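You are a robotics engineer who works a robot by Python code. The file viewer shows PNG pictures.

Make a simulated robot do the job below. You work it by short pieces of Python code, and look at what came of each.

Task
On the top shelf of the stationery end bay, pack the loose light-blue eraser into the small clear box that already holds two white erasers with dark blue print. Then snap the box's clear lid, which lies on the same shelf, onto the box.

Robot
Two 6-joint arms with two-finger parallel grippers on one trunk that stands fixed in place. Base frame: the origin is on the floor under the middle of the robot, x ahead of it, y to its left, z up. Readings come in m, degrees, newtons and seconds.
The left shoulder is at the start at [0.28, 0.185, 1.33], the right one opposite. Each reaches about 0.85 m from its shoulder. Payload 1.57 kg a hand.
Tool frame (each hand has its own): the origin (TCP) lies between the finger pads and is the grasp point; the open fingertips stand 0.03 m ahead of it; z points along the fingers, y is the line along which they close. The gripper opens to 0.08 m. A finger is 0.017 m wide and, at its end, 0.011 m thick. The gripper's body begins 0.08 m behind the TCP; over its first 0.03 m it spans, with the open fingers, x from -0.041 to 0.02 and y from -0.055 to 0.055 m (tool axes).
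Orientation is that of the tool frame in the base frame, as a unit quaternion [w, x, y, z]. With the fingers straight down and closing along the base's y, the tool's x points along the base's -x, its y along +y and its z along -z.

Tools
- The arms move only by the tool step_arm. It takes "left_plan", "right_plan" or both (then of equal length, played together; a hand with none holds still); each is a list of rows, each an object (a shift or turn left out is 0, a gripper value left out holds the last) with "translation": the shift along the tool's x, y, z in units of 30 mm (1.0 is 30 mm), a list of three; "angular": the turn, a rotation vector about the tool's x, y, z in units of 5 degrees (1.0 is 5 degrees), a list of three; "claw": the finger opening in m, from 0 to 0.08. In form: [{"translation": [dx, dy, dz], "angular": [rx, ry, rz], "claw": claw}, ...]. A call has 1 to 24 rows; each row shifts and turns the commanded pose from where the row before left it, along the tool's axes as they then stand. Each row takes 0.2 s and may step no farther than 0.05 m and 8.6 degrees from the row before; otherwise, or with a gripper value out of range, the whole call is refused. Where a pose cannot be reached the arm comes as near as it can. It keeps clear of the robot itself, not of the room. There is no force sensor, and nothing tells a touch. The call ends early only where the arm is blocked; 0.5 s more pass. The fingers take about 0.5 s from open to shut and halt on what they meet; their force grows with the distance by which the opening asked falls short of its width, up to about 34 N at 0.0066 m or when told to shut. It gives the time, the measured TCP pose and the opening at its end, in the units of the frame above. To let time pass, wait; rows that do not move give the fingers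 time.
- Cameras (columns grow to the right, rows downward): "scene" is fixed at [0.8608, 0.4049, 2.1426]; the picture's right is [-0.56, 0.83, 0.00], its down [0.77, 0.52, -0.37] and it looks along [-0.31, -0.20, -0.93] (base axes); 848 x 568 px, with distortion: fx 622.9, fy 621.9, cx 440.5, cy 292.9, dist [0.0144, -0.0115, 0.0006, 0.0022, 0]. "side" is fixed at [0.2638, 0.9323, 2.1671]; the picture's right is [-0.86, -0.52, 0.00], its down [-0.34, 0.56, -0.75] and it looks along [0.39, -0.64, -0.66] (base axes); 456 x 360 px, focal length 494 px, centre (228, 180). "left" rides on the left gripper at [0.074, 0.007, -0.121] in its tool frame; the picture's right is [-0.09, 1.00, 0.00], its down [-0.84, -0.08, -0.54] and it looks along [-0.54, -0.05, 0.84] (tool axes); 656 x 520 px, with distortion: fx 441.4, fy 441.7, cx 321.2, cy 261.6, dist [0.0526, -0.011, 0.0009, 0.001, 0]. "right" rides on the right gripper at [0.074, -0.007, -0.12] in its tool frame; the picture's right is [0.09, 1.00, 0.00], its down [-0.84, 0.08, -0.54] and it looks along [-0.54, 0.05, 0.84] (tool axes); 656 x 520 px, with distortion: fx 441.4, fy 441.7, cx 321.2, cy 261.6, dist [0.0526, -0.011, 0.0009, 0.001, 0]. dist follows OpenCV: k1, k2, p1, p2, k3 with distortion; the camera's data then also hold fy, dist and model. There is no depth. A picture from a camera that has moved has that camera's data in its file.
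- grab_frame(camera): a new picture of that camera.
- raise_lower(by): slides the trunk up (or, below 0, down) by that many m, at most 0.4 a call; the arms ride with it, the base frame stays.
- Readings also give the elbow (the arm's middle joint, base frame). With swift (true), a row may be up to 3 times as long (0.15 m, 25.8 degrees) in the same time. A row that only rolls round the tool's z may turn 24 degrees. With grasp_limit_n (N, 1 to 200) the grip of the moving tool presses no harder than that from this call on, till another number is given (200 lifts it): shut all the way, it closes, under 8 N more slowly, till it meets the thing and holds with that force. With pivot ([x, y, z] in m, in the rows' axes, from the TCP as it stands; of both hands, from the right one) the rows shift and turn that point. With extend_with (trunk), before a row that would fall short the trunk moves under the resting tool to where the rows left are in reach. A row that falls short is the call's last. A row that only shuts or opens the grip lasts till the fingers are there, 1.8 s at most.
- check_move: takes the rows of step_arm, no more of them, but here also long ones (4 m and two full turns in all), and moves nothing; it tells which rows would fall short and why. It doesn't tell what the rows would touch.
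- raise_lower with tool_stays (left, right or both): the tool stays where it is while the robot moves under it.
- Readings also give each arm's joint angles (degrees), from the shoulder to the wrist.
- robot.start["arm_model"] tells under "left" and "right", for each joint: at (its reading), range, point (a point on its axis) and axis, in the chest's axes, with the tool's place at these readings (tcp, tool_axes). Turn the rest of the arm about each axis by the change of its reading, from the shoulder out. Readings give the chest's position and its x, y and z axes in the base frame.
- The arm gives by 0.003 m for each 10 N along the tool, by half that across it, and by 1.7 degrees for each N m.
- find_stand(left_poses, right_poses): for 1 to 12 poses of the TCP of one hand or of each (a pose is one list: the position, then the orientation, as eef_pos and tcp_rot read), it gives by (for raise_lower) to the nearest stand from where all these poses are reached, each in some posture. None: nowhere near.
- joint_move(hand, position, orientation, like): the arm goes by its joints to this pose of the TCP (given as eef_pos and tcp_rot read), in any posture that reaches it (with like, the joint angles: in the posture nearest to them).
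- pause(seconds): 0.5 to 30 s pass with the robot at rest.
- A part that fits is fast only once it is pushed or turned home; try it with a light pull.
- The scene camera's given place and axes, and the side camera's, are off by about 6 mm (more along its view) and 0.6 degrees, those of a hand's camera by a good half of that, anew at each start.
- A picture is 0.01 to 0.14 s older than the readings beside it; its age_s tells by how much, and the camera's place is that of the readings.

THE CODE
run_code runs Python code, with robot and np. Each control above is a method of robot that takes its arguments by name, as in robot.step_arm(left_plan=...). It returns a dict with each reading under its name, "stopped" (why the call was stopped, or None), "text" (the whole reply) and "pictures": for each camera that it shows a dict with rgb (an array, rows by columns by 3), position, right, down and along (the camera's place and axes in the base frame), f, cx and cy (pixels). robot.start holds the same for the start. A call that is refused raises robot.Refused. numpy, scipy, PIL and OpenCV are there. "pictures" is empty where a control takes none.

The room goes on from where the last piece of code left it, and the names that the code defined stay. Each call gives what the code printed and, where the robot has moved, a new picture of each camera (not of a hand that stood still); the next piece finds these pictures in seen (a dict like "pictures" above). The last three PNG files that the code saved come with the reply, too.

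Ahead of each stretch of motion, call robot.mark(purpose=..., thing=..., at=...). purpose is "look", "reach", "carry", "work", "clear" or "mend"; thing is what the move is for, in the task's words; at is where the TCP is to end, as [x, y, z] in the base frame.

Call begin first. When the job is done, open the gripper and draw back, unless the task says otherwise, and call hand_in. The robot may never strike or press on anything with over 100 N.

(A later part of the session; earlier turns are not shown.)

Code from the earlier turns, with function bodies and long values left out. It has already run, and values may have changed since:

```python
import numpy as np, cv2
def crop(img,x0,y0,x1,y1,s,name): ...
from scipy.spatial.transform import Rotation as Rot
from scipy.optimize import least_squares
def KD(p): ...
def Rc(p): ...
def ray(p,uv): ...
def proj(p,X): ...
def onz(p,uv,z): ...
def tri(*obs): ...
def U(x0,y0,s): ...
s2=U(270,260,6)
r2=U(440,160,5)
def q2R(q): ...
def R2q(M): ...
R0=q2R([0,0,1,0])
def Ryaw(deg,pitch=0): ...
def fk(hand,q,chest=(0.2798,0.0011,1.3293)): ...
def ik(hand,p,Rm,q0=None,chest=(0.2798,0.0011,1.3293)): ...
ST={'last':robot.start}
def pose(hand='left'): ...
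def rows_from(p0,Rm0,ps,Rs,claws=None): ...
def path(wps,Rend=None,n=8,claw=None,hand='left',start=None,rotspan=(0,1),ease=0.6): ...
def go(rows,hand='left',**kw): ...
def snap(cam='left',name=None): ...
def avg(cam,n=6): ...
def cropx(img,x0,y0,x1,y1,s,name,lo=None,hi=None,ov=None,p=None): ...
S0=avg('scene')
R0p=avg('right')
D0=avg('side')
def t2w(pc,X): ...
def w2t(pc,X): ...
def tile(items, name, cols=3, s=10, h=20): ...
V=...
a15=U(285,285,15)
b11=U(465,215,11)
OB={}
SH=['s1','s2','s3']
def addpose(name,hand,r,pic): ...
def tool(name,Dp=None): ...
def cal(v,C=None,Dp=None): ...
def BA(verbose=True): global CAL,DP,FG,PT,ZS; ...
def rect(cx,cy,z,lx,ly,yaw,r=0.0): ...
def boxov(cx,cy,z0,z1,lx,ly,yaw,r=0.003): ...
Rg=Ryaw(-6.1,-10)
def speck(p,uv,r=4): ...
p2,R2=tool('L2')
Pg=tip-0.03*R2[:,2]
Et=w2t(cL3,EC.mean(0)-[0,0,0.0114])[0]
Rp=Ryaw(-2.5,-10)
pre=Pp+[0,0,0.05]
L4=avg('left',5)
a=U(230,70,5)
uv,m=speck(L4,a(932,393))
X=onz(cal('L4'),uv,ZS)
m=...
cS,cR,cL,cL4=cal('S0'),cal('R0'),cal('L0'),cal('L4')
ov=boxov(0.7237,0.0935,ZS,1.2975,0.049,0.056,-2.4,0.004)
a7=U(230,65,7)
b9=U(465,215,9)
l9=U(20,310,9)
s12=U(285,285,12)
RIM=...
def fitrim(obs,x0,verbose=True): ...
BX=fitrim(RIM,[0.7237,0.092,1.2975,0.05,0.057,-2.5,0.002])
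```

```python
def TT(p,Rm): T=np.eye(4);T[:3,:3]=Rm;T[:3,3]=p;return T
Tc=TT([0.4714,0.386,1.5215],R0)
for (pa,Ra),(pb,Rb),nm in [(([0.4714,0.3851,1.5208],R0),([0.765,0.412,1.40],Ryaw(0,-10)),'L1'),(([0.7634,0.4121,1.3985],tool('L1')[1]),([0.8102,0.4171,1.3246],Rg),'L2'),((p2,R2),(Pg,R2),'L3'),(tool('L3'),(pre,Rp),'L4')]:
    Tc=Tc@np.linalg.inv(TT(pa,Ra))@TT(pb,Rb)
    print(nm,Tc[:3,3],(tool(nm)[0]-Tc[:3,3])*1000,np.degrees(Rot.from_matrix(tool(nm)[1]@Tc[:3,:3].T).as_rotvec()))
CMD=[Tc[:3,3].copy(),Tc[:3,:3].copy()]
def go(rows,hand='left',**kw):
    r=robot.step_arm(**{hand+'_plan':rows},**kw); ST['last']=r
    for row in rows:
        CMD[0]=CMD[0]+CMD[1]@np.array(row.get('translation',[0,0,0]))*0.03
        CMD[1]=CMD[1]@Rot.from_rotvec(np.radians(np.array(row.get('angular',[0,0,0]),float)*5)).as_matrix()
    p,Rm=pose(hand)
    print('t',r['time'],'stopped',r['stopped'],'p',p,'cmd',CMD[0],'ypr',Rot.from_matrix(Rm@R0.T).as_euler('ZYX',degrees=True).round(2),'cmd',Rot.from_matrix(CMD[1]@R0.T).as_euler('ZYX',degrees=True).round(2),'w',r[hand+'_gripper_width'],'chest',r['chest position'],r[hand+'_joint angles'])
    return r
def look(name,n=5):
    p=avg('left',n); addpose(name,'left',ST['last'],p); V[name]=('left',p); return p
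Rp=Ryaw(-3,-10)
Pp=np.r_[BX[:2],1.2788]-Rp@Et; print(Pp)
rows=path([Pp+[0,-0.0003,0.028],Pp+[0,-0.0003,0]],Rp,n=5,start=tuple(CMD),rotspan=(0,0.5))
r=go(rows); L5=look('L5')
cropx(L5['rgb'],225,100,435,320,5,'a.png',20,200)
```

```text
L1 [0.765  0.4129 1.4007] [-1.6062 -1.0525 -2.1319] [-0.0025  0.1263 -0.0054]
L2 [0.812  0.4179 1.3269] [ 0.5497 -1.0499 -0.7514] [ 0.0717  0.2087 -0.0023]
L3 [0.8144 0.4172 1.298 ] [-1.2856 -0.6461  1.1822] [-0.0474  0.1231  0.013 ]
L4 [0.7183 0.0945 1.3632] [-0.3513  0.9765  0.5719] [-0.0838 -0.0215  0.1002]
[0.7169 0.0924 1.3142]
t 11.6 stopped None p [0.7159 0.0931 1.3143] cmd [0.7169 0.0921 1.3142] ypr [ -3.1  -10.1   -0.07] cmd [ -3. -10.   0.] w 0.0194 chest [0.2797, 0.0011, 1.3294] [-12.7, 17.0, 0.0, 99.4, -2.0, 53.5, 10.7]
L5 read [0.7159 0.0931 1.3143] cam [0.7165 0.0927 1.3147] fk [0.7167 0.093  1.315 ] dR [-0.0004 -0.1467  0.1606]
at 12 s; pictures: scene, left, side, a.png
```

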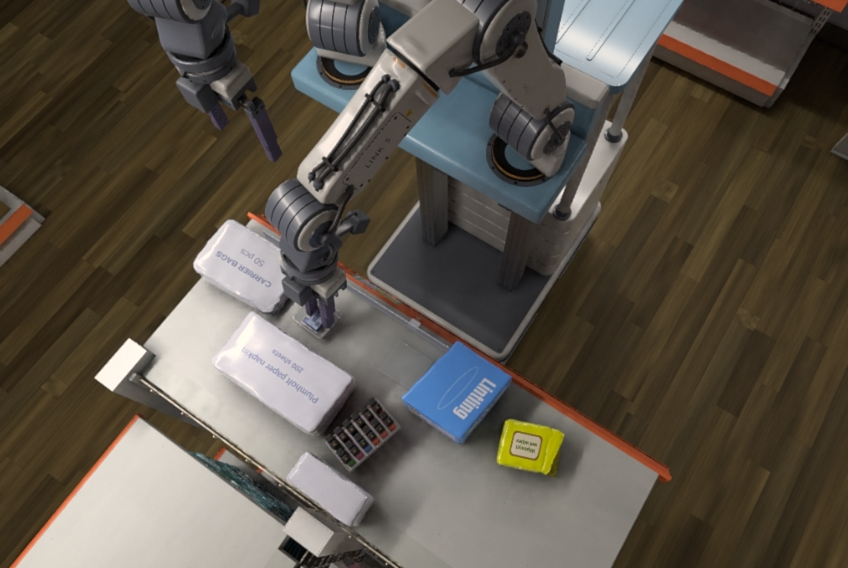

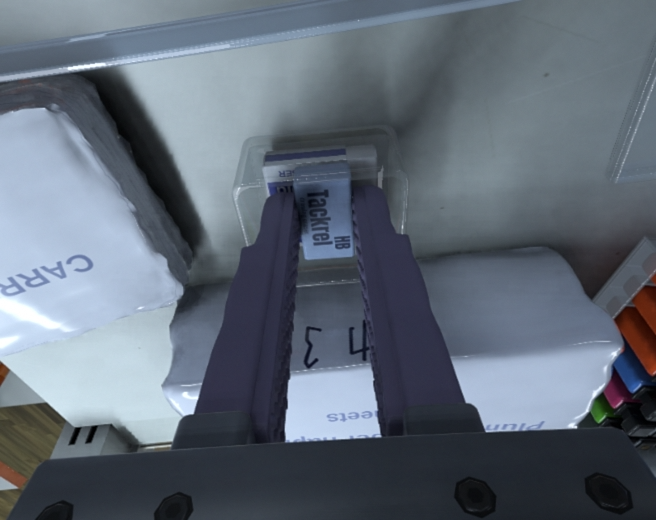

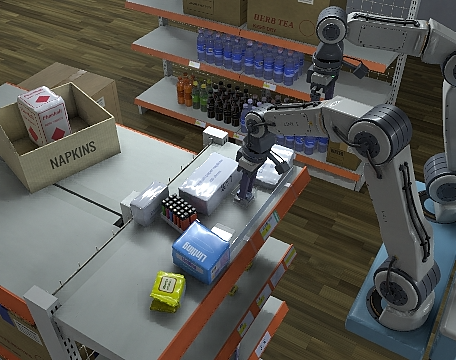

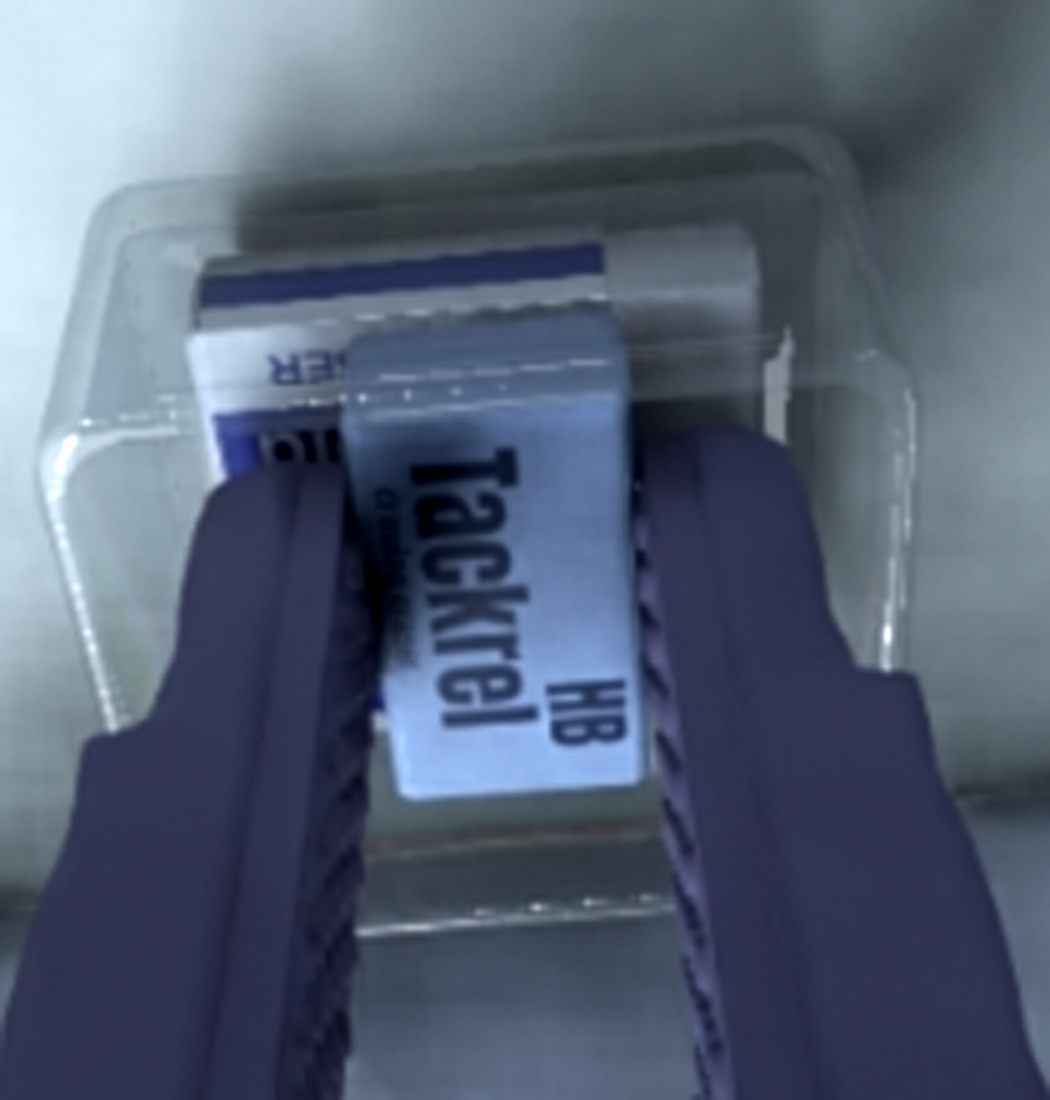

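```python
uv,m=speck(L5,(546,75));OB['s3']['L5']=uv
uv,m=speck(L5,(442,207));print(uv,m);OB['s5']={'L5':uv,'L4':speck(L4,(416,148))[0],'R0':(533.37,272.79)};SH.append('s5')
BA(False); print(PT['s5'],tool('L5')[0])
cS,cR,cL,cL4,cL5,cD=[cal(v) for v in('S0','R0','L0','L4','L5','D0')]
def plane_line(o1,o2):
    ns=[];ds=[]
    for p,ua,ub in (o1,o2):
        o,da=ray(p,ua);_,db=ray(p,ub);n=np.cross(da,db);n/=np.linalg.norm(n);ns.append(n);ds.append(n@o)
    return np.array(ns),np.array(ds)
def at_y(pl,y): N,d=pl; return np.linalg.solve(np.vstack([N,[0,1,0]]),np.r_[d,y])
print('rail top',at_y(plane_line((cR,r2(0,148),r2(1080,225)),(cS,s2(400,103),s2(890,403))),0.2))
print('rail bottom',onz(cR,r2(0,80),ZS),onz(cR,r2(1050,160),ZS))
cropx(D0['rgb'],205,215,245,250,24,'a.png',60,255)
cropx(L5['rgb'],580,30,656,200,7,'b.png',60,170)
cropx(S0['rgb'],365,330,440,400,14,'c.png',90,170)
```

```text
(441.6753118415995, 207.53423765435764) 12.123138427734375
finger [0.0082 0.0009 0.03  ] shelf 1.26344183519169 +- 0.0009467566040389046 cost 46.08593917688277
[0.7442 0.141  1.2632] [0.716  0.0929 1.3147]
rail top [0.6573 0.2    1.2925]
rail bottom [0.6587 0.0291 1.2634] [0.6582 0.2035 1.2634]
at 12 s; pictures: a.png, b.png, c.png
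```

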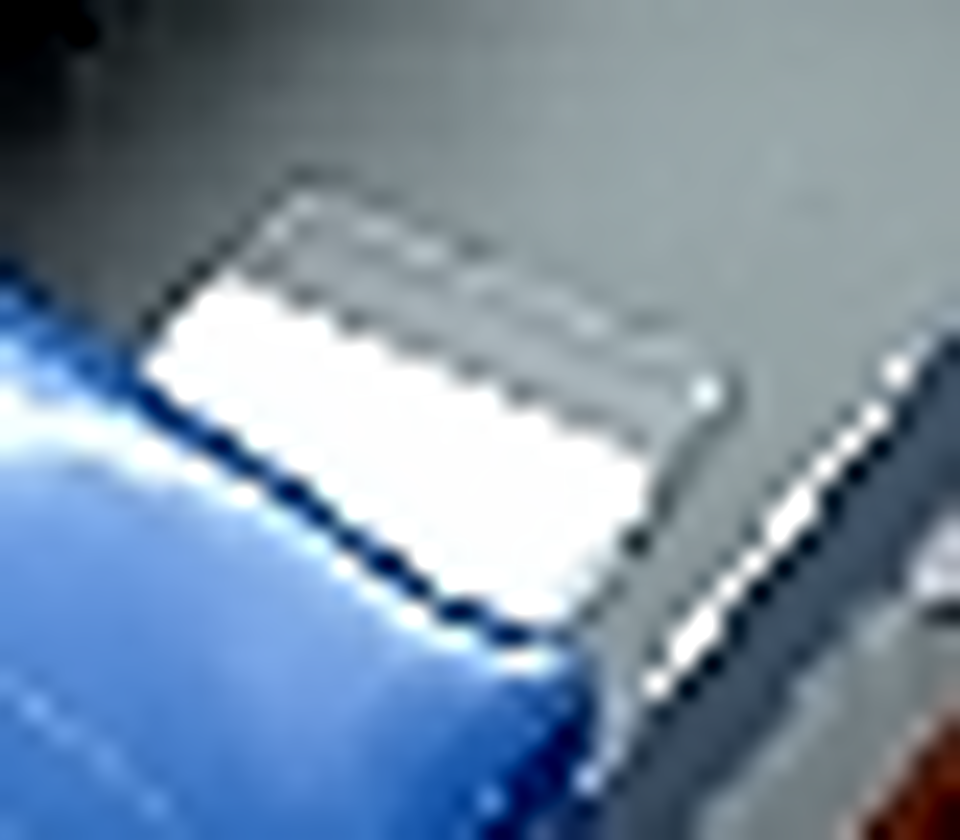

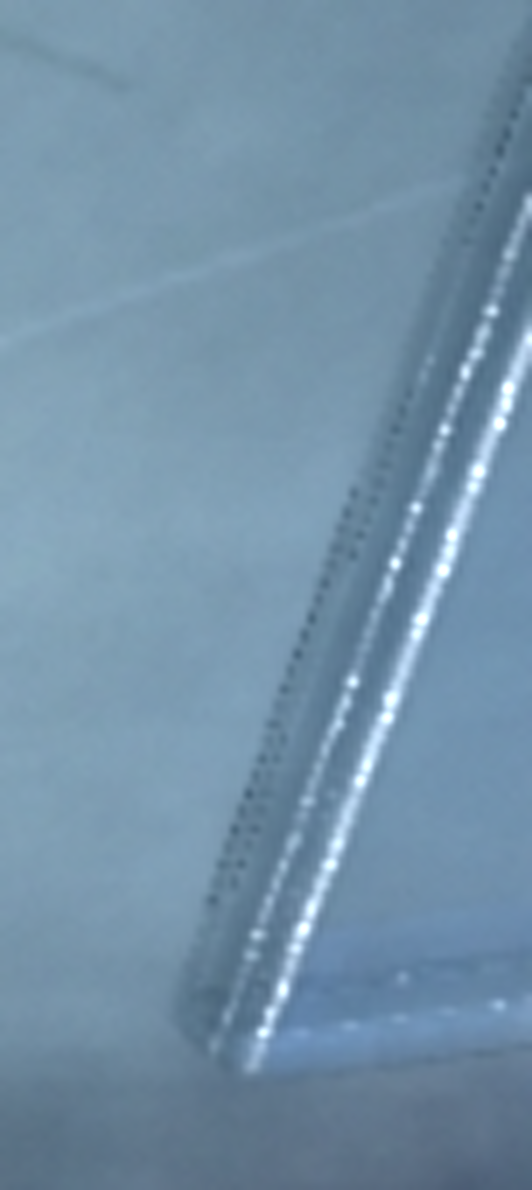

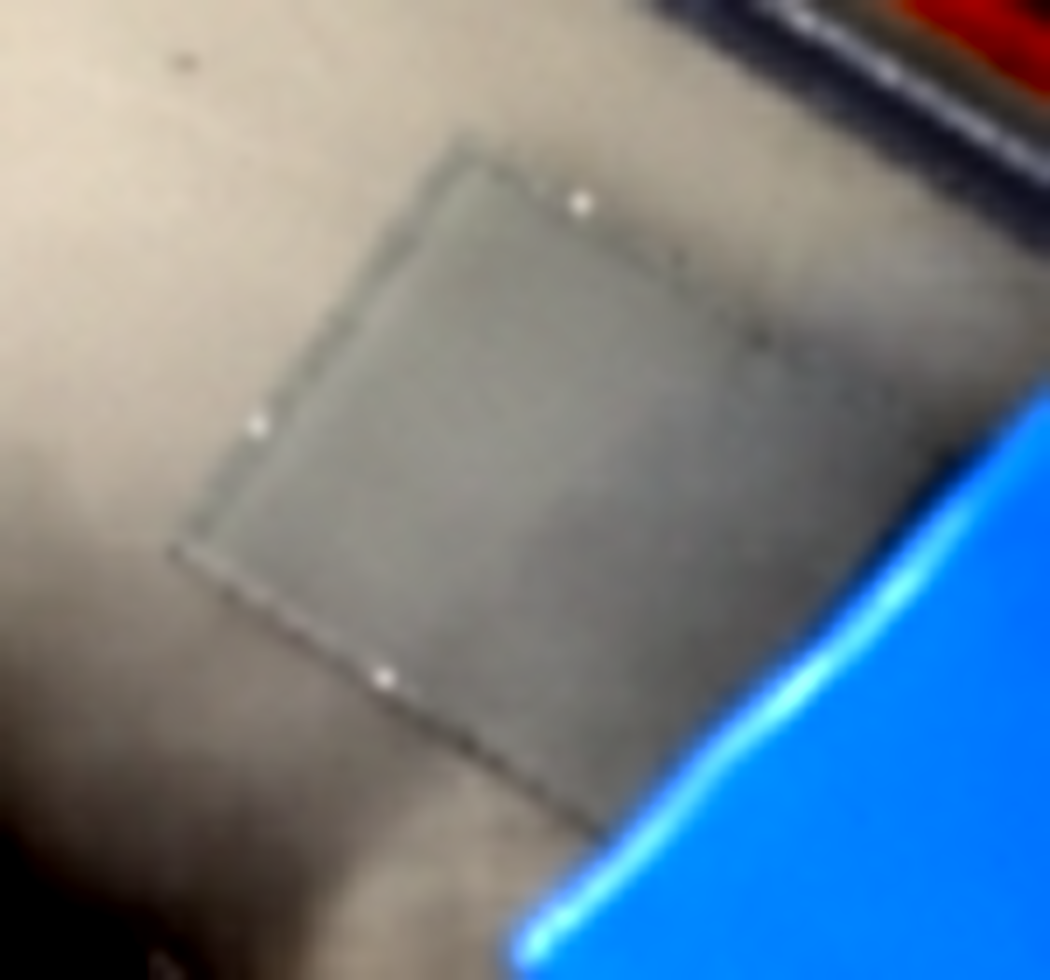

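```python
del OB['s5']['R0']
up=CMD[0]+np.array([0,0,0.032])
rows_a=[{'claw':0.0235}]+path([up],CMD[1],n=2,start=tuple(CMD),ease=0.3)
Rl=Ryaw(89.5,0)
tgt=np.array([0.709,0.226,1.368])
rows_b=path([[0.714,0.115,1.376],[0.710,0.18,1.382],tgt],Rl,n=13,start=(up,CMD[1]),ease=0.3)
for i,w in zip(range(2,7),np.linspace(0.032,0.063,5)): rows_b[i]['claw']=float(w)
print(max(np.linalg.norm(r['angular'])*5 for r in rows_b),robot.check_move(left_plan=rows_a+rows_b)['text'])
robot.mark(purpose='clear',thing='light-blue eraser',at=[float(v) for v in up])
r=go(rows_a)
robot.mark(purpose='reach',thing="the box's clear lid",at=[0.709,0.236,1.295])
r=go(rows_b); L6=look('L6',6)
S2=avg('scene');R1=avg('right')
cropx(L6['rgb'],220,10,430,220,5,'a.png',50,190)
cropx(S2['rgb'],285,285,355,350,12,'b.png',40,220)
cropx(R1['rgb'],465,215,560,305,9,'c.png',30,190)
```

```text
8.213211050123506 every row is in reach
t 12.9 stopped None p [0.7168 0.0916 1.3448] cmd [0.7169 0.0921 1.3462] ypr [ -2.98 -10.21  -0.08] cmd [ -3. -10.   0.] w 0.0235 chest [0.2798, 0.0011, 1.3293] [-12.8, 15.5, 0.0, 95.2, -1.9, 59.2, 10.6]
t 16.0 stopped None p [0.7091 0.2282 1.3669] cmd [0.709 0.226 1.368] ypr [89.43  0.16  0.16] cmd [89.5  0.  -0. ] w 0.0636 chest [0.2798, 0.0011, 1.3293] [5.7, 18.8, 0.0, 85.3, 0.1, 76.0, 83.7]
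L6 read [0.7091 0.2282 1.3669] cam [0.7089 0.2276 1.3664] fk [0.7082 0.2273 1.3683] dR [0.1146 0.0069 0.0868]
at 16 s; pictures: scene, left, side, a.png, b.png, c.png
```

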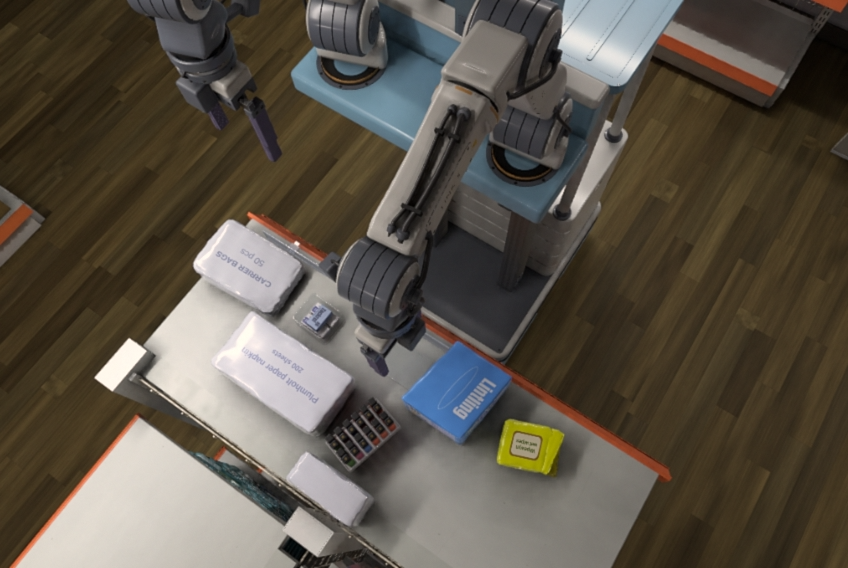

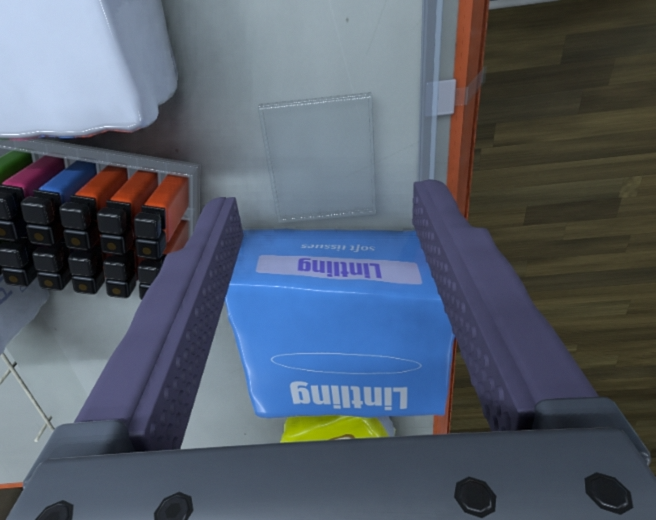

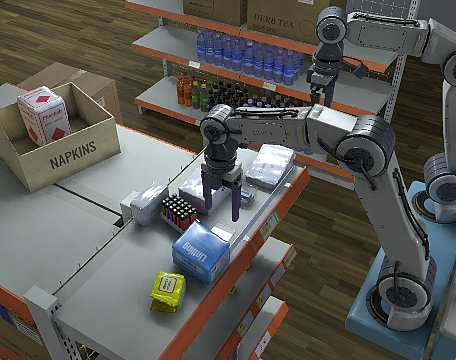

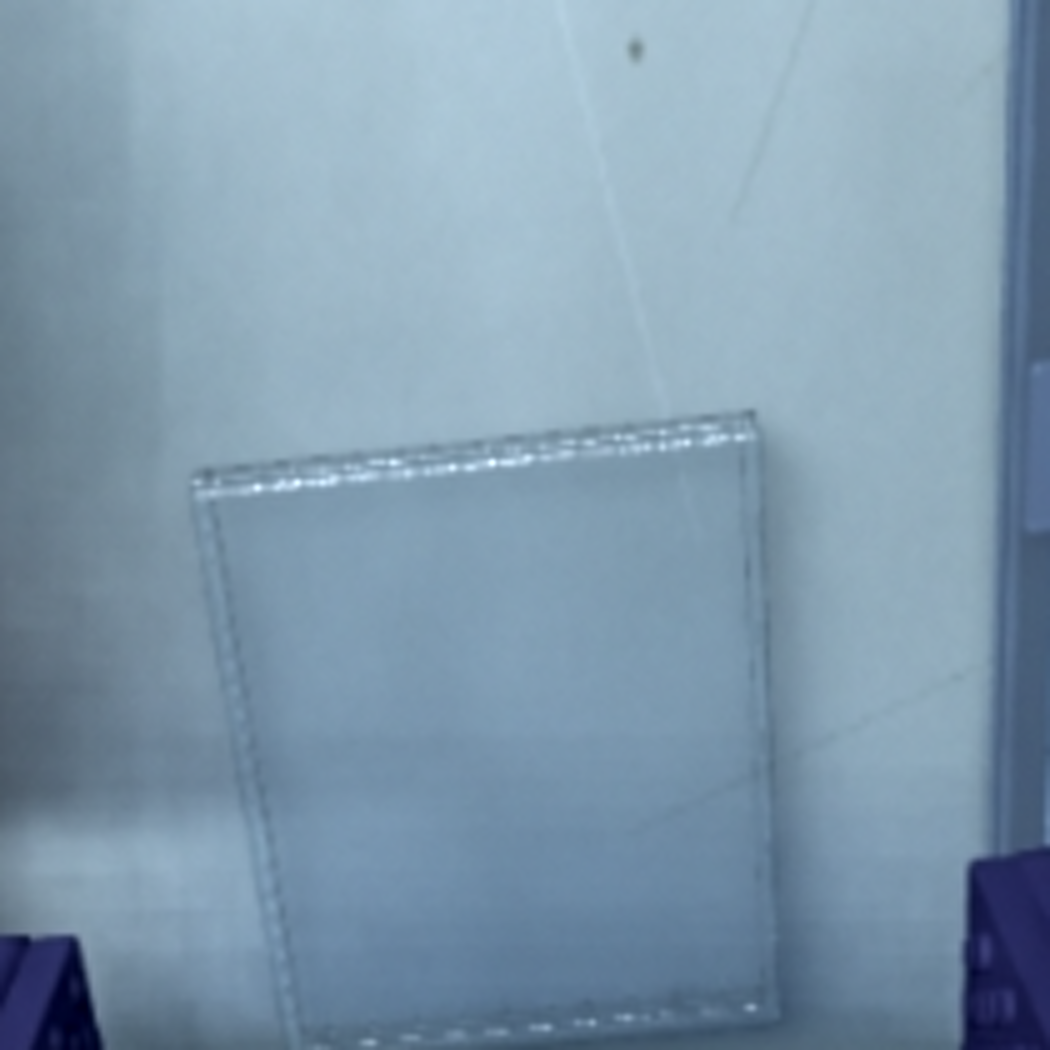

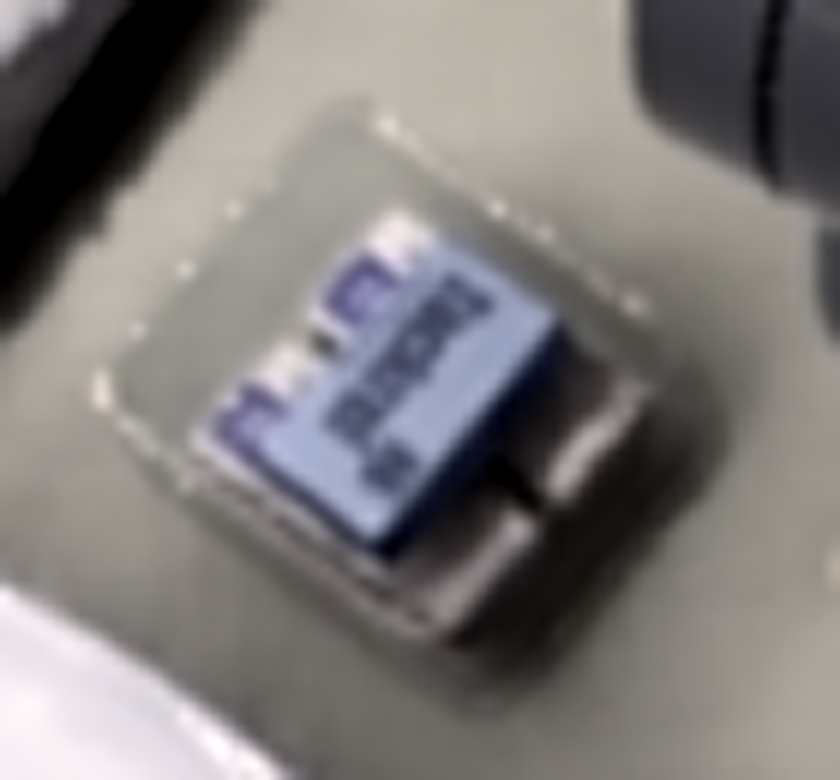

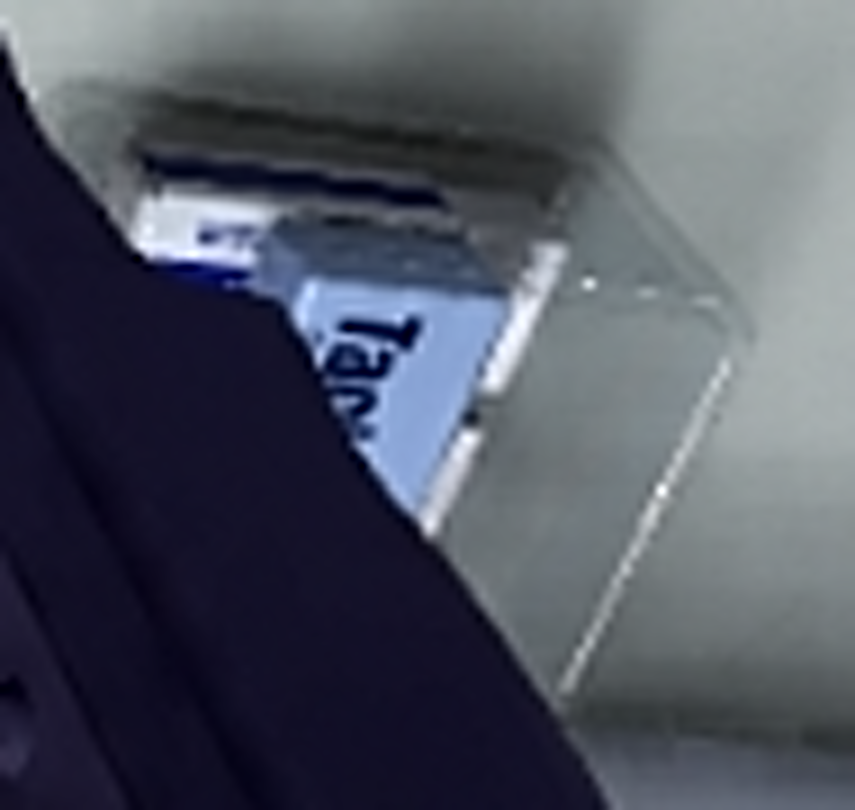

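```python
OB['s3']['L6']=speck(L6,(347,20))[0]
cropx(L6['rgb'],250,80,390,230,8,'a.png',70,180)
cropx(L4['rgb'],430,0,656,135,5,'b.png',80,170)
BA(True)
```

```text
ft L0 [-0.11 -0.03] ft L0 [ 0.09 -0.18] ft L1 [ 0.15 -0.13] ft L1 [-0.13  0.22] ft R0 [-0.09 -0.04] ft R0 [0.14 0.14] ft S0 [ 0.05 -0.31] ft S0 [0.26 0.16] ft S0 [0.23 0.01] ft S0 [-0.2   0.49] ft S1 [ 0.27 -0.08] ft S1 [0.49 0.09] ft D0 [0.52 0.29] ft D0 [0.31 0.37] ft D1 [-0.17  0.05] ft D1 [0.2  0.05] ft L2 [-0.1 -0.1] ft L2 [-0.05  0.23] 
 S0 {'A': (-0.3, -0.1), 'B': (0.3, 0.1), 'C': (0.4, 0.2), 'D': (-0.4, -0.4), 's1': (0.2, 0.2), 's2': (-0.1, 0.0), 's3': (0.2, -0.0), 'w1': (-0.6, 0.2), 'w2': (-0.2, 0.3), 's4': (-0.1, -0.0), 'b1': (0.2, -0.3), 'b2': (0.1, -0.2), 'b3': (-0.1, -0.0), 'b4': (-0.3, -0.1), 'w3': (-0.1, -0.1), 'w4': (0.3, 0.1), 'w5': (0.1, 0.0)}
 D0 {'w1': (-0.6, -0.1)}
 D1 {'A': (0.2, -0.6), 'B': (-0.4, 0.2), 'C': (-0.1, 0.1), 'D': (0.0, -0.3), 's1': (-0.1, -0.1), 's2': (0.5, 0.6)}
 L0 {'A': (0.1, -0.2), 'B': (0.1, 0.2), 'C': (-0.2, 0.2), 'D': (-0.3, -0.2), 'Ab': (0.2, -0.1), 'Bb': (-0.1, -0.1), 's1': (0.2, -0.1), 's2': (-0.1, 0.1), 'w2': (0.0, 0.3)}
 L1 {'A': (0.1, -0.3), 'B': (-0.1, -0.1), 'C': (-0.2, 0.1), 'D': (0.2, -0.2), 'Ab': (-0.0, -0.1), 'Bb': (0.0, 0.5), 's1': (-0.1, -0.1), 's2': (-0.1, 0.1), 's4': (0.1, 0.0)}
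 R0 {'s3': (-0.0, 0.1), 'w1': (0.3, -0.1), 'w2': (0.1, -0.3), 'b1': (-0.3, 0.5), 'b2': (-0.2, 0.1), 'w3': (0.0, -0.4)}
 L2 {'A': (0.0, 0.2), 'B': (-0.1, 0.0), 'C': (0.0, -0.1), 'D': (0.2, 0.2), 'Ab': (-0.1, 0.1), 'Bb': (-0.0, -0.3), 's1': (0.0, 0.0), 's2': (-0.0, -0.2), 's4': (0.1, 0.1)}
 L3 {'s1': (-0.1, -0.0), 's2': (0.1, 0.1), 's4': (-0.1, -0.1)}
 L4 {'s3': (-0.0, 0.1), 'w1': (-0.1, -0.1), 'w2': (-0.1, -0.0), 'b1': (0.1, -0.2), 'b2': (0.1, -0.0), 'b3': (0.0, -0.0), 'b4': (0.1, -0.0), 'w3': (0.1, 0.2), 'w4': (-0.1, 0.1), 'w5': (-0.0, 0.0), 's5': (0.0, 0.0)}
 L5 {'s3': (0.0, -0.0), 's5': (-0.0, -0.0)}
 L6 {'s3': (0.1, -0.0)}
scene [ 2.7615  3.5568 -9.3717] [-0.5839 -0.4641  0.5865] sd [2.7 2.8 1.2] [0.19 0.17 0.07]
side [3.0997 1.6437 1.3581] [ 0.2192 -0.1371  0.1775] sd [3.2 2.9 3.2] [0.15 0.17 0.16]
left [-1.8058 -0.7743  1.5014] [-0.1935  0.0817 -0.1103] sd [0.3 0.5 0.6] [0.1  0.09 0.07]
right [ 1.4571  2.5355 -4.0058] [ 0.1388 -0.1148  0.1013] sd [0.5 0.7 0.8] [0.17 0.13 0.13]
L0 [0.4715 0.386  1.5215] [ 0.2378 -0.039   0.274 ] [-0.019  -0.0078  0.0283]
L1 [0.7635 0.4119 1.3986] [ 0.0758 -0.4095 -0.0484] [-0.0028 -0.0038 -0.0045]
R0 [ 0.6039 -0.0755  1.4856] [ 0.0033 -0.1434 -0.1262] [-0.0086  0.0098 -0.0027]
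L2 [0.8126 0.4169 1.3262] [0.2355 0.5256 0.0894] [0.0095 0.0033 0.0073]
L3 [0.8132 0.4166 1.2992] [ 0.1035 -0.2347 -0.0606] [-0.0114 -0.004   0.0092]
L4 [0.7182 0.0954 1.3639] [ 0.002   0.2718 -0.0353] [ 0.0089 -0.0045 -0.0115]
L5 [0.7162 0.0929 1.3145] [-0.1648 -0.0068 -0.1112] [-0.0015  0.0027  0.0021]
L6 [0.7082 0.2277 1.3672] [-0.533   0.0124  0.0224] [ 0.      0.0124 -0.0065]
A [0.8018 0.4078 1.2748]
B [0.8035 0.4275 1.2754]
C [0.8389 0.4236 1.2752]
D [0.8372 0.4038 1.2744]
Ab [0.8011 0.4082 1.2651]
Bb [0.8042 0.4276 1.2639]
s1 [0.7927 0.4534 1.2636]
s2 [0.8739 0.4013 1.2635]
s3 [0.6926 0.1732 1.2635]
w1 [0.7058 0.1135 1.2782]
w2 [0.7042 0.0723 1.2778]
s4 [0.8418 0.5173 1.2635]
b1 [0.712  0.1022 1.2788]
b2 [0.7208 0.1017 1.2789]
b3 [0.7108 0.0727 1.2786]
b4 [0.7191 0.0724 1.2799]
w3 [0.727  0.1122 1.2776]
w4 [0.7442 0.1113 1.2779]
w5 [0.7419 0.0705 1.2801]
s5 [0.7441 0.1409 1.2635]
finger [0.0081 0.0009 0.0301] shelf 1.2635139552748926 +- 0.0009134445241068958 cost 28.84382329000816
at 16 s; pictures: a.png, b.png
```

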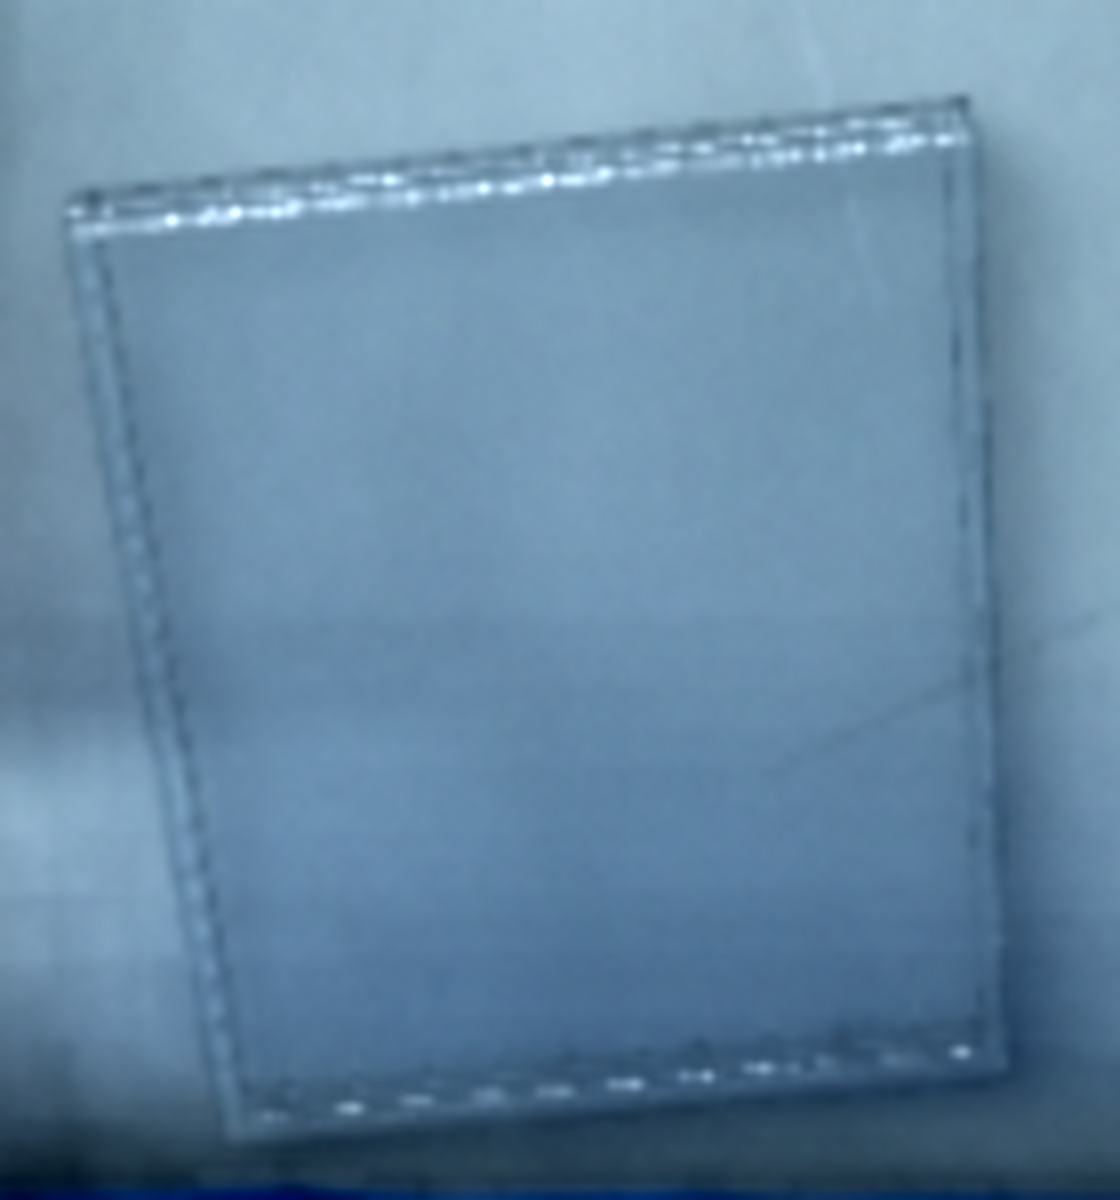

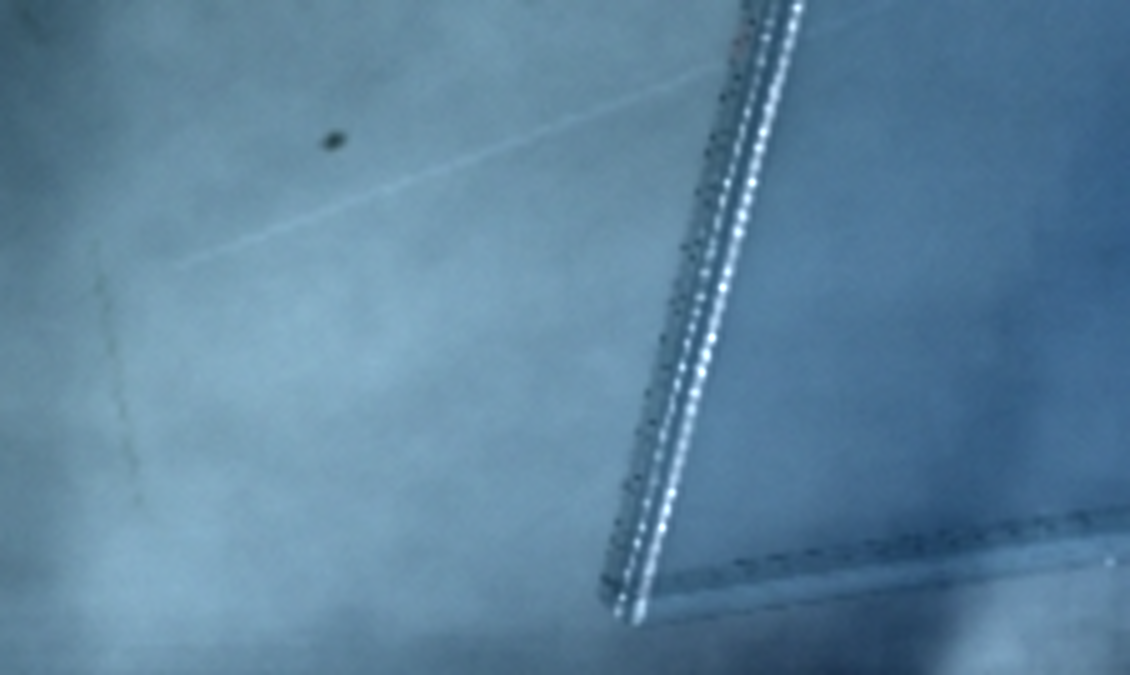

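```python
cS,cR,cL4,cL5,cL6=[cal(v) for v in('S0','R0','L4','L5','L6')]
a8=U(250,80,8);a5=U(430,0,5);a7b=U(580,30,7);c=U(590,205,12);c14=U(365,330,14)
print('top far -y',tri((cL6,a8(68,228)),(cL4,a5(635,628)),(cL5,a7b(247,1080)),(cR,c(286,848))))
print('bot far -y',tri((cL6,a8(72,193)),(cL4,a5(598,597)),(cL5,a7b(170,1022)),(cR,c(228,787))))
print('top near -y',tri((cL6,a8(975,133)),(cR,c(630,216))))
print('bot near -y',tri((cL6,a8(968,93)),(cR,c(572,163))))
for z in (1.2705,1.272):
    Cn=np.array([onz(cL6,a8(*u),z) for u in [(66,228),(975,133),(1008,1073),(228,1142)]]);print(Cn,Cn.mean(0),np.linalg.norm(Cn-np.roll(Cn,1,0),axis=1))
    e=Cn[2]-Cn[1]+Cn[3]-Cn[0];e2=Cn[0]-Cn[1]+Cn[3]-Cn[2];print(np.degrees(np.arctan2(-e[0],e[1])),np.degrees(np.arctan2(e2[1],e2[0])))
print('lighter tray',onz(cL6,(200,165),1.285),onz(cL6,(200,235),1.285),onz(cL6,(165,240),1.349))
```

```text
top far -y (array([0.7369, 0.2044, 1.2716]), [9.42434403416312e-05, 3.53365313192523e-05, 0.00024179954149284065, 0.00020858054503637412])
bot far -y (array([0.7373, 0.2042, 1.264 ]), [0.0001741611191295205, 0.00011098984678883145, 0.0002871712855578288, 0.0005406587651558098])
top near -y (array([0.6836, 0.2046, 1.2709]), [5.703445066981781e-05, 5.703445066984243e-05])
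bot near -y (array([0.6831, 0.204 , 1.2642]), [0.0003560928461928923, 0.00035609284619291675])
[[0.7372 0.2046 1.2705]
 [0.6836 0.2046 1.2705]
 [0.6834 0.2658 1.2705]
 [0.737  0.2657 1.2705]] [0.7103 0.2352 1.2705] [0.0611 0.0537 0.0612 0.0536]
0.14884143859308357 -0.0889053259364694
[[0.737  0.2042 1.272 ]
 [0.6837 0.2043 1.272 ]
 [0.6836 0.265  1.272 ]
 [0.7368 0.2649 1.272 ]] [0.7103 0.2346 1.272 ] [0.0607 0.0533 0.0607 0.0532]
0.14884143859307347 -0.08890532593648552
lighter tray [0.7667 0.2243 1.285 ] [0.7762 0.2616 1.285 ] [0.7657 0.2283 1.349 ]
at 16 s; pictures: none, as the robot has not moved
```

```python
from scipy.ndimage import map_coordinates
import matplotlib; matplotlib.use('Agg'); import matplotlib.pyplot as plt
def samp(pc,X):
    uv=proj(pc,X); g=np.array(pc['rgb'],np.float32).mean(2); return map_coordinates(g,[uv[:,1],uv[:,0]],order=3,mode='nearest')
fig,ax=plt.subplots(3,1,figsize=(11,11))
ys=np.linspace(0.199,0.214,151); xs=np.linspace(0.703,0.732,80)
for v in('L4','L5','L6','R0'):
    pc=cal(v); X=np.array([[x,y,ZS] for y in ys for x in xs]); pr=samp(pc,X).reshape(len(ys),-1).mean(1)
    t=(0.205-pc['position'][1])/(pc['position'][2]-ZS); ax[0].plot(ys*1000,pr-pr[0],label=f'{v} tan {t:.2f}')
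ys=np.linspace(0.258,0.275,151)
pc=cal('L6'); X=np.array([[x,y,ZS] for y in ys for x in xs]); ax[1].plot(ys*1000,samp(pc,X).reshape(len(ys),-1).mean(1),label=f"L6 tan {(0.265-pc['position'][1])/(pc['position'][2]-ZS):.2f}")
xs2=np.linspace(0.730,0.746,151); ys2=np.linspace(0.213,0.228,60)
for v in('L4','L5','L6','R0'):
    pc=cal(v); X=np.array([[x,y,ZS] for x in xs2 for y in ys2]); pr=samp(pc,X).reshape(len(xs2),-1).mean(1)
    t=(0.737-pc['position'][0])/(pc['position'][2]-ZS); ax[2].plot(xs2*1000,pr-pr[0],label=f'{v} tan {t:.2f}')
for a_ in ax: a_.legend();a_.grid()
plt.savefig('a.png');plt.close()
```

```text
Traceback (most recent call last):
  File "code29", line 3, in <module>
    import matplotlib; matplotlib.use('Agg'); import matplotlib.pyplot as plt
    ^^^^^^^^^^^^^^^^^
ModuleNotFoundError: No module named 'matplotlib'
at 16 s; pictures: none, as the robot has not moved
```

```python
from scipy.ndimage import map_coordinates
from scipy.signal import find_peaks
def samp(pc,X):
    uv=proj(pc,X); g=np.array(pc['rgb'],np.float32).mean(2); return map_coordinates(g,[uv[:,1],uv[:,0]],order=3,mode='nearest')
def rep(name,c,pr):
    pk,_=find_peaks(pr,prominence=1.5); vl,_=find_peaks(-pr,prominence=1.5)
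    print(name,'bright',[(round(c[i]*1000,1),round(float(pr[i]-pr[0]))) for i in pk],'dark',[(round(c[i]*1000,1),round(float(pr[i]-pr[0]))) for i in vl])
ys=np.linspace(0.199,0.214,151); xs=np.linspace(0.703,0.732,80)
for v in('L4','L5','L6','R0'):
    pc=cal(v); X=np.array([[x,y,ZS] for y in ys for x in xs]); pr=samp(pc,X).reshape(len(ys),-1).mean(1)
    t=(0.205-pc['position'][1])/(pc['position'][2]-ZS); rep(f'-y {v} tan {t:.2f}',ys.tolist(),pr)
ys=np.linspace(0.258,0.275,151)
pc=cal('L6'); X=np.array([[x,y,ZS] for y in ys for x in xs]); rep(f"+y L6 tan {(0.265-pc['position'][1])/(pc['position'][2]-ZS):.2f}",ys.tolist(),samp(pc,X).reshape(len(ys),-1).mean(1))
xs2=np.linspace(0.730,0.746,151); ys2=np.linspace(0.213,0.228,60)
for v in('L4','L5','L6','R0'):
    pc=cal(v); X=np.array([[x,y,ZS] for x in xs2 for y in ys2]); pr=samp(pc,X).reshape(len(xs2),-1).mean(1)
    t=(0.737-pc['position'][0])/(pc['position'][2]-ZS); rep(f'+x {v} tan {t:.2f}',xs2.tolist(),pr)
```

```text
-y L4 tan 0.49 bright [(206.7, 1), (208.6, 24)] dark [(206.0, -17), (207.5, -18), (209.6, -10)]
-y L5 tan 0.66 bright [(205.7, -11), (207.7, 8), (210.1, 35)] dark [(204.5, -13), (206.9, -16), (208.4, -15), (211.0, -6)]
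-y L6 tan 0.23 bright [(205.3, -6), (206.4, 16)] dark [(204.5, -19), (205.7, -11), (208.5, -14)]
-y R0 tan 0.82 bright [(208.4, -7), (211.2, 9)] dark [(207.1, -16), (209.6, -20), (212.6, -15)]
+y L6 tan 0.50 bright [(267.5, -2), (272.6, -23)] dark [(266.5, -12), (270.2, -26)]
+x L4 tan 0.55 bright [(739.4, -2), (742.2, -7)] dark [(736.3, -10), (741.4, -9)]
+x L5 tan 0.73 bright [(740.1, 3), (744.0, -8)] dark [(736.6, -7), (743.3, -10)]
+x L6 tan 0.15 bright [(737.5, -5), (740.3, -3)] dark [(736.4, -13), (738.4, -10)]
+x R0 tan 0.60 bright [(739.8, -3), (743.0, -1)] dark [(737.1, -12), (741.4, -6)]
at 16 s; pictures: none, as the robot has not moved
```

```python
cL1=cal('L1')
for uv in [(465,231),(480,270),(517,325),(555,397),(583,425)]:
    o,d=ray(cL1,uv); o=w2t(cL1,o)[0]; d=cL1['tcp'][1].T@d
    X=o+d*(0.0085-o[0])/d[0]; print(uv,X,'thick',X[1]-0.0252)
cropx(L6['rgb'],100,130,260,310,6,'a.png',10,200)
cropx(L4['rgb'],530,160,656,380,5,'b.png',10,200)
cropx(S0['rgb'],320,385,410,480,11,'c.png',10,220)
```

```text
(465, 231) [ 0.0085  0.0404 -0.0084] thick 0.015156775352374356
(480, 270) [ 0.0085  0.0387 -0.0279] thick 0.01353887770808166
(517, 325) [ 0.0085  0.0401 -0.0484] thick 0.014906337803684035
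(555, 397) [ 0.0085  0.0396 -0.0669] thick 0.014412972314055646
(583, 425) [ 0.0085  0.0414 -0.0725] thick 0.016226926242127473
at 16 s; pictures: a.png, b.png, c.png
```

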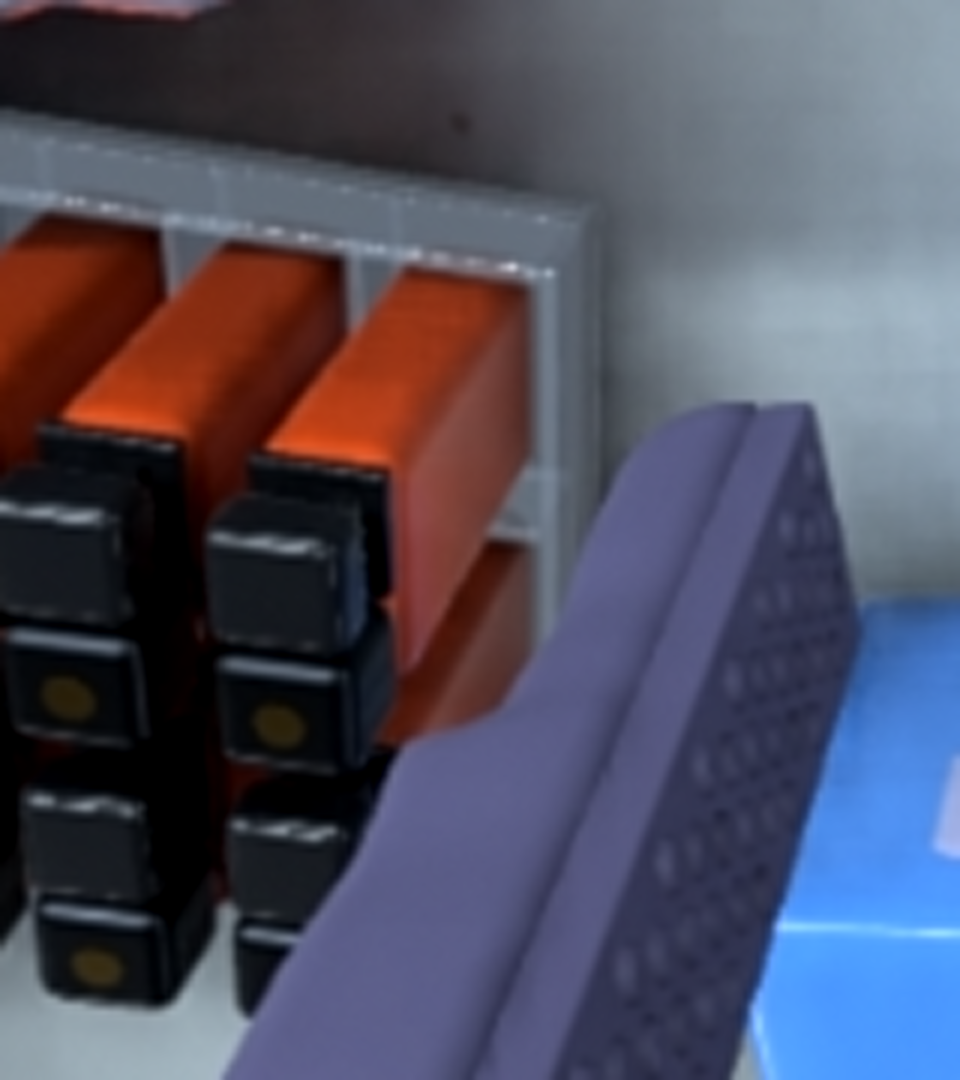

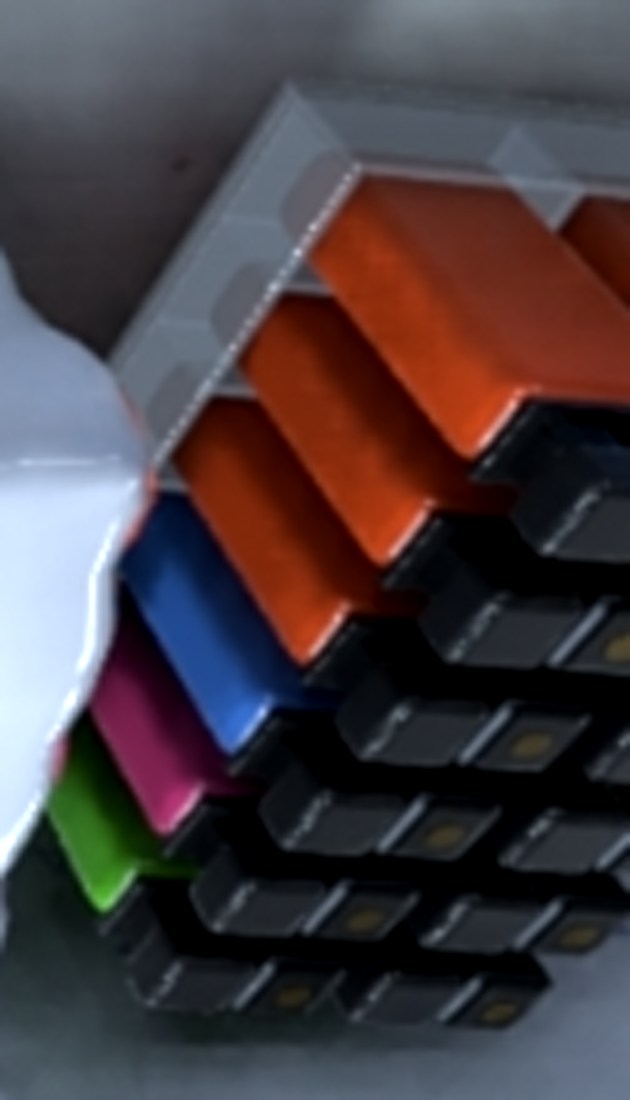

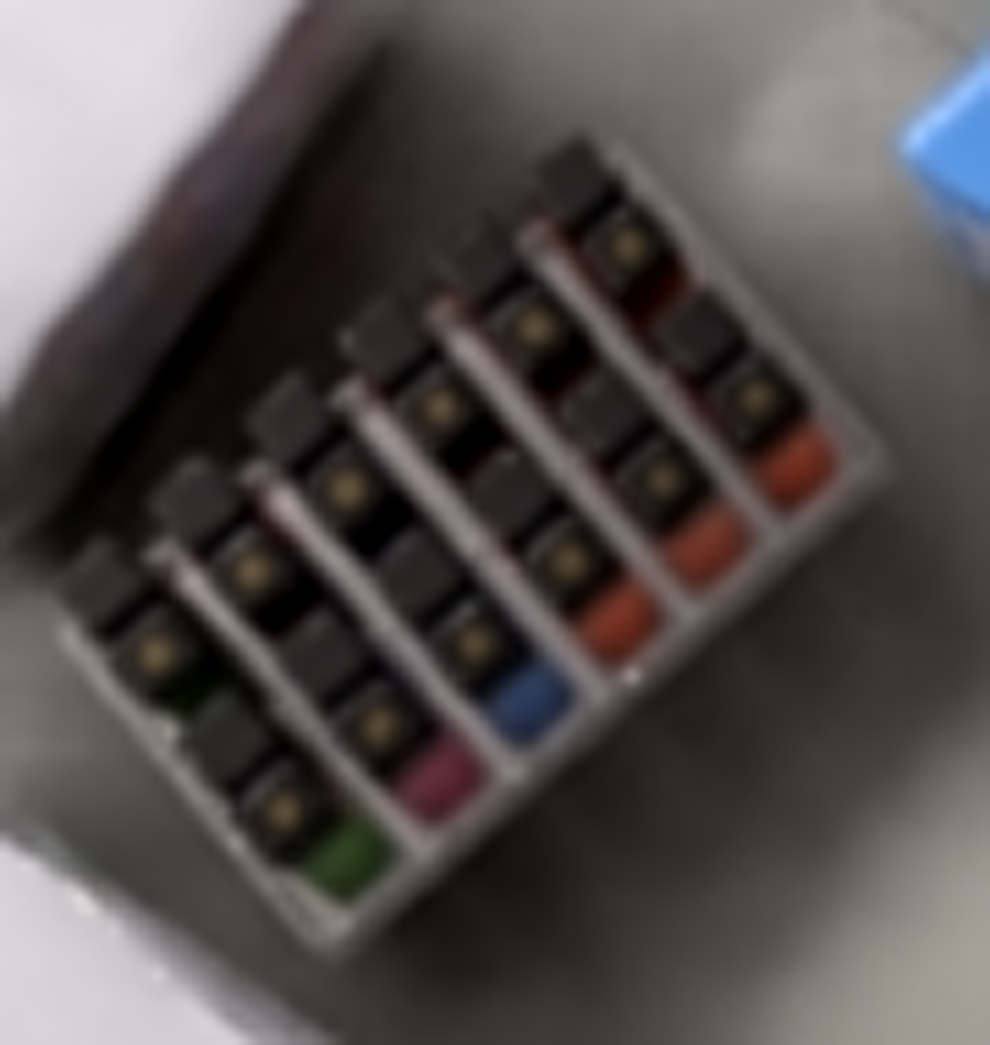

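```python
Rl=Ryaw(90.05,0)
Pl=np.array([0.7107,0.2342,ZS+0.0012+0.03])
rows=path([Pl+[0,-0.001,0.04],Pl],Rl,n=5,start=tuple(CMD),rotspan=(0,0.5))
robot.mark(purpose='reach',thing="the box's clear lid",at=[float(v) for v in Pl])
r=go(rows); L7=look('L7',5)
cropx(L7['rgb'],200,80,460,300,5,'a.png',30,170)
```

```text
t 17.4 stopped None p [0.7116 0.2338 1.2946] cmd [0.7107 0.2342 1.2947] ypr [89.84  0.08  0.08] cmd [90.05 -0.    0.  ] w 0.0633 chest [0.2797, 0.0011, 1.3294] [6.5, 22.4, 0.0, 94.5, 0.1, 63.2, 83.4]
L7 read [0.7116 0.2338 1.2946] cam [0.7111 0.2345 1.2952] fk [0.7108 0.2337 1.2954] dR [-0.0427  0.1197  0.0425]
at 17 s; pictures: scene, left, side, a.png
```

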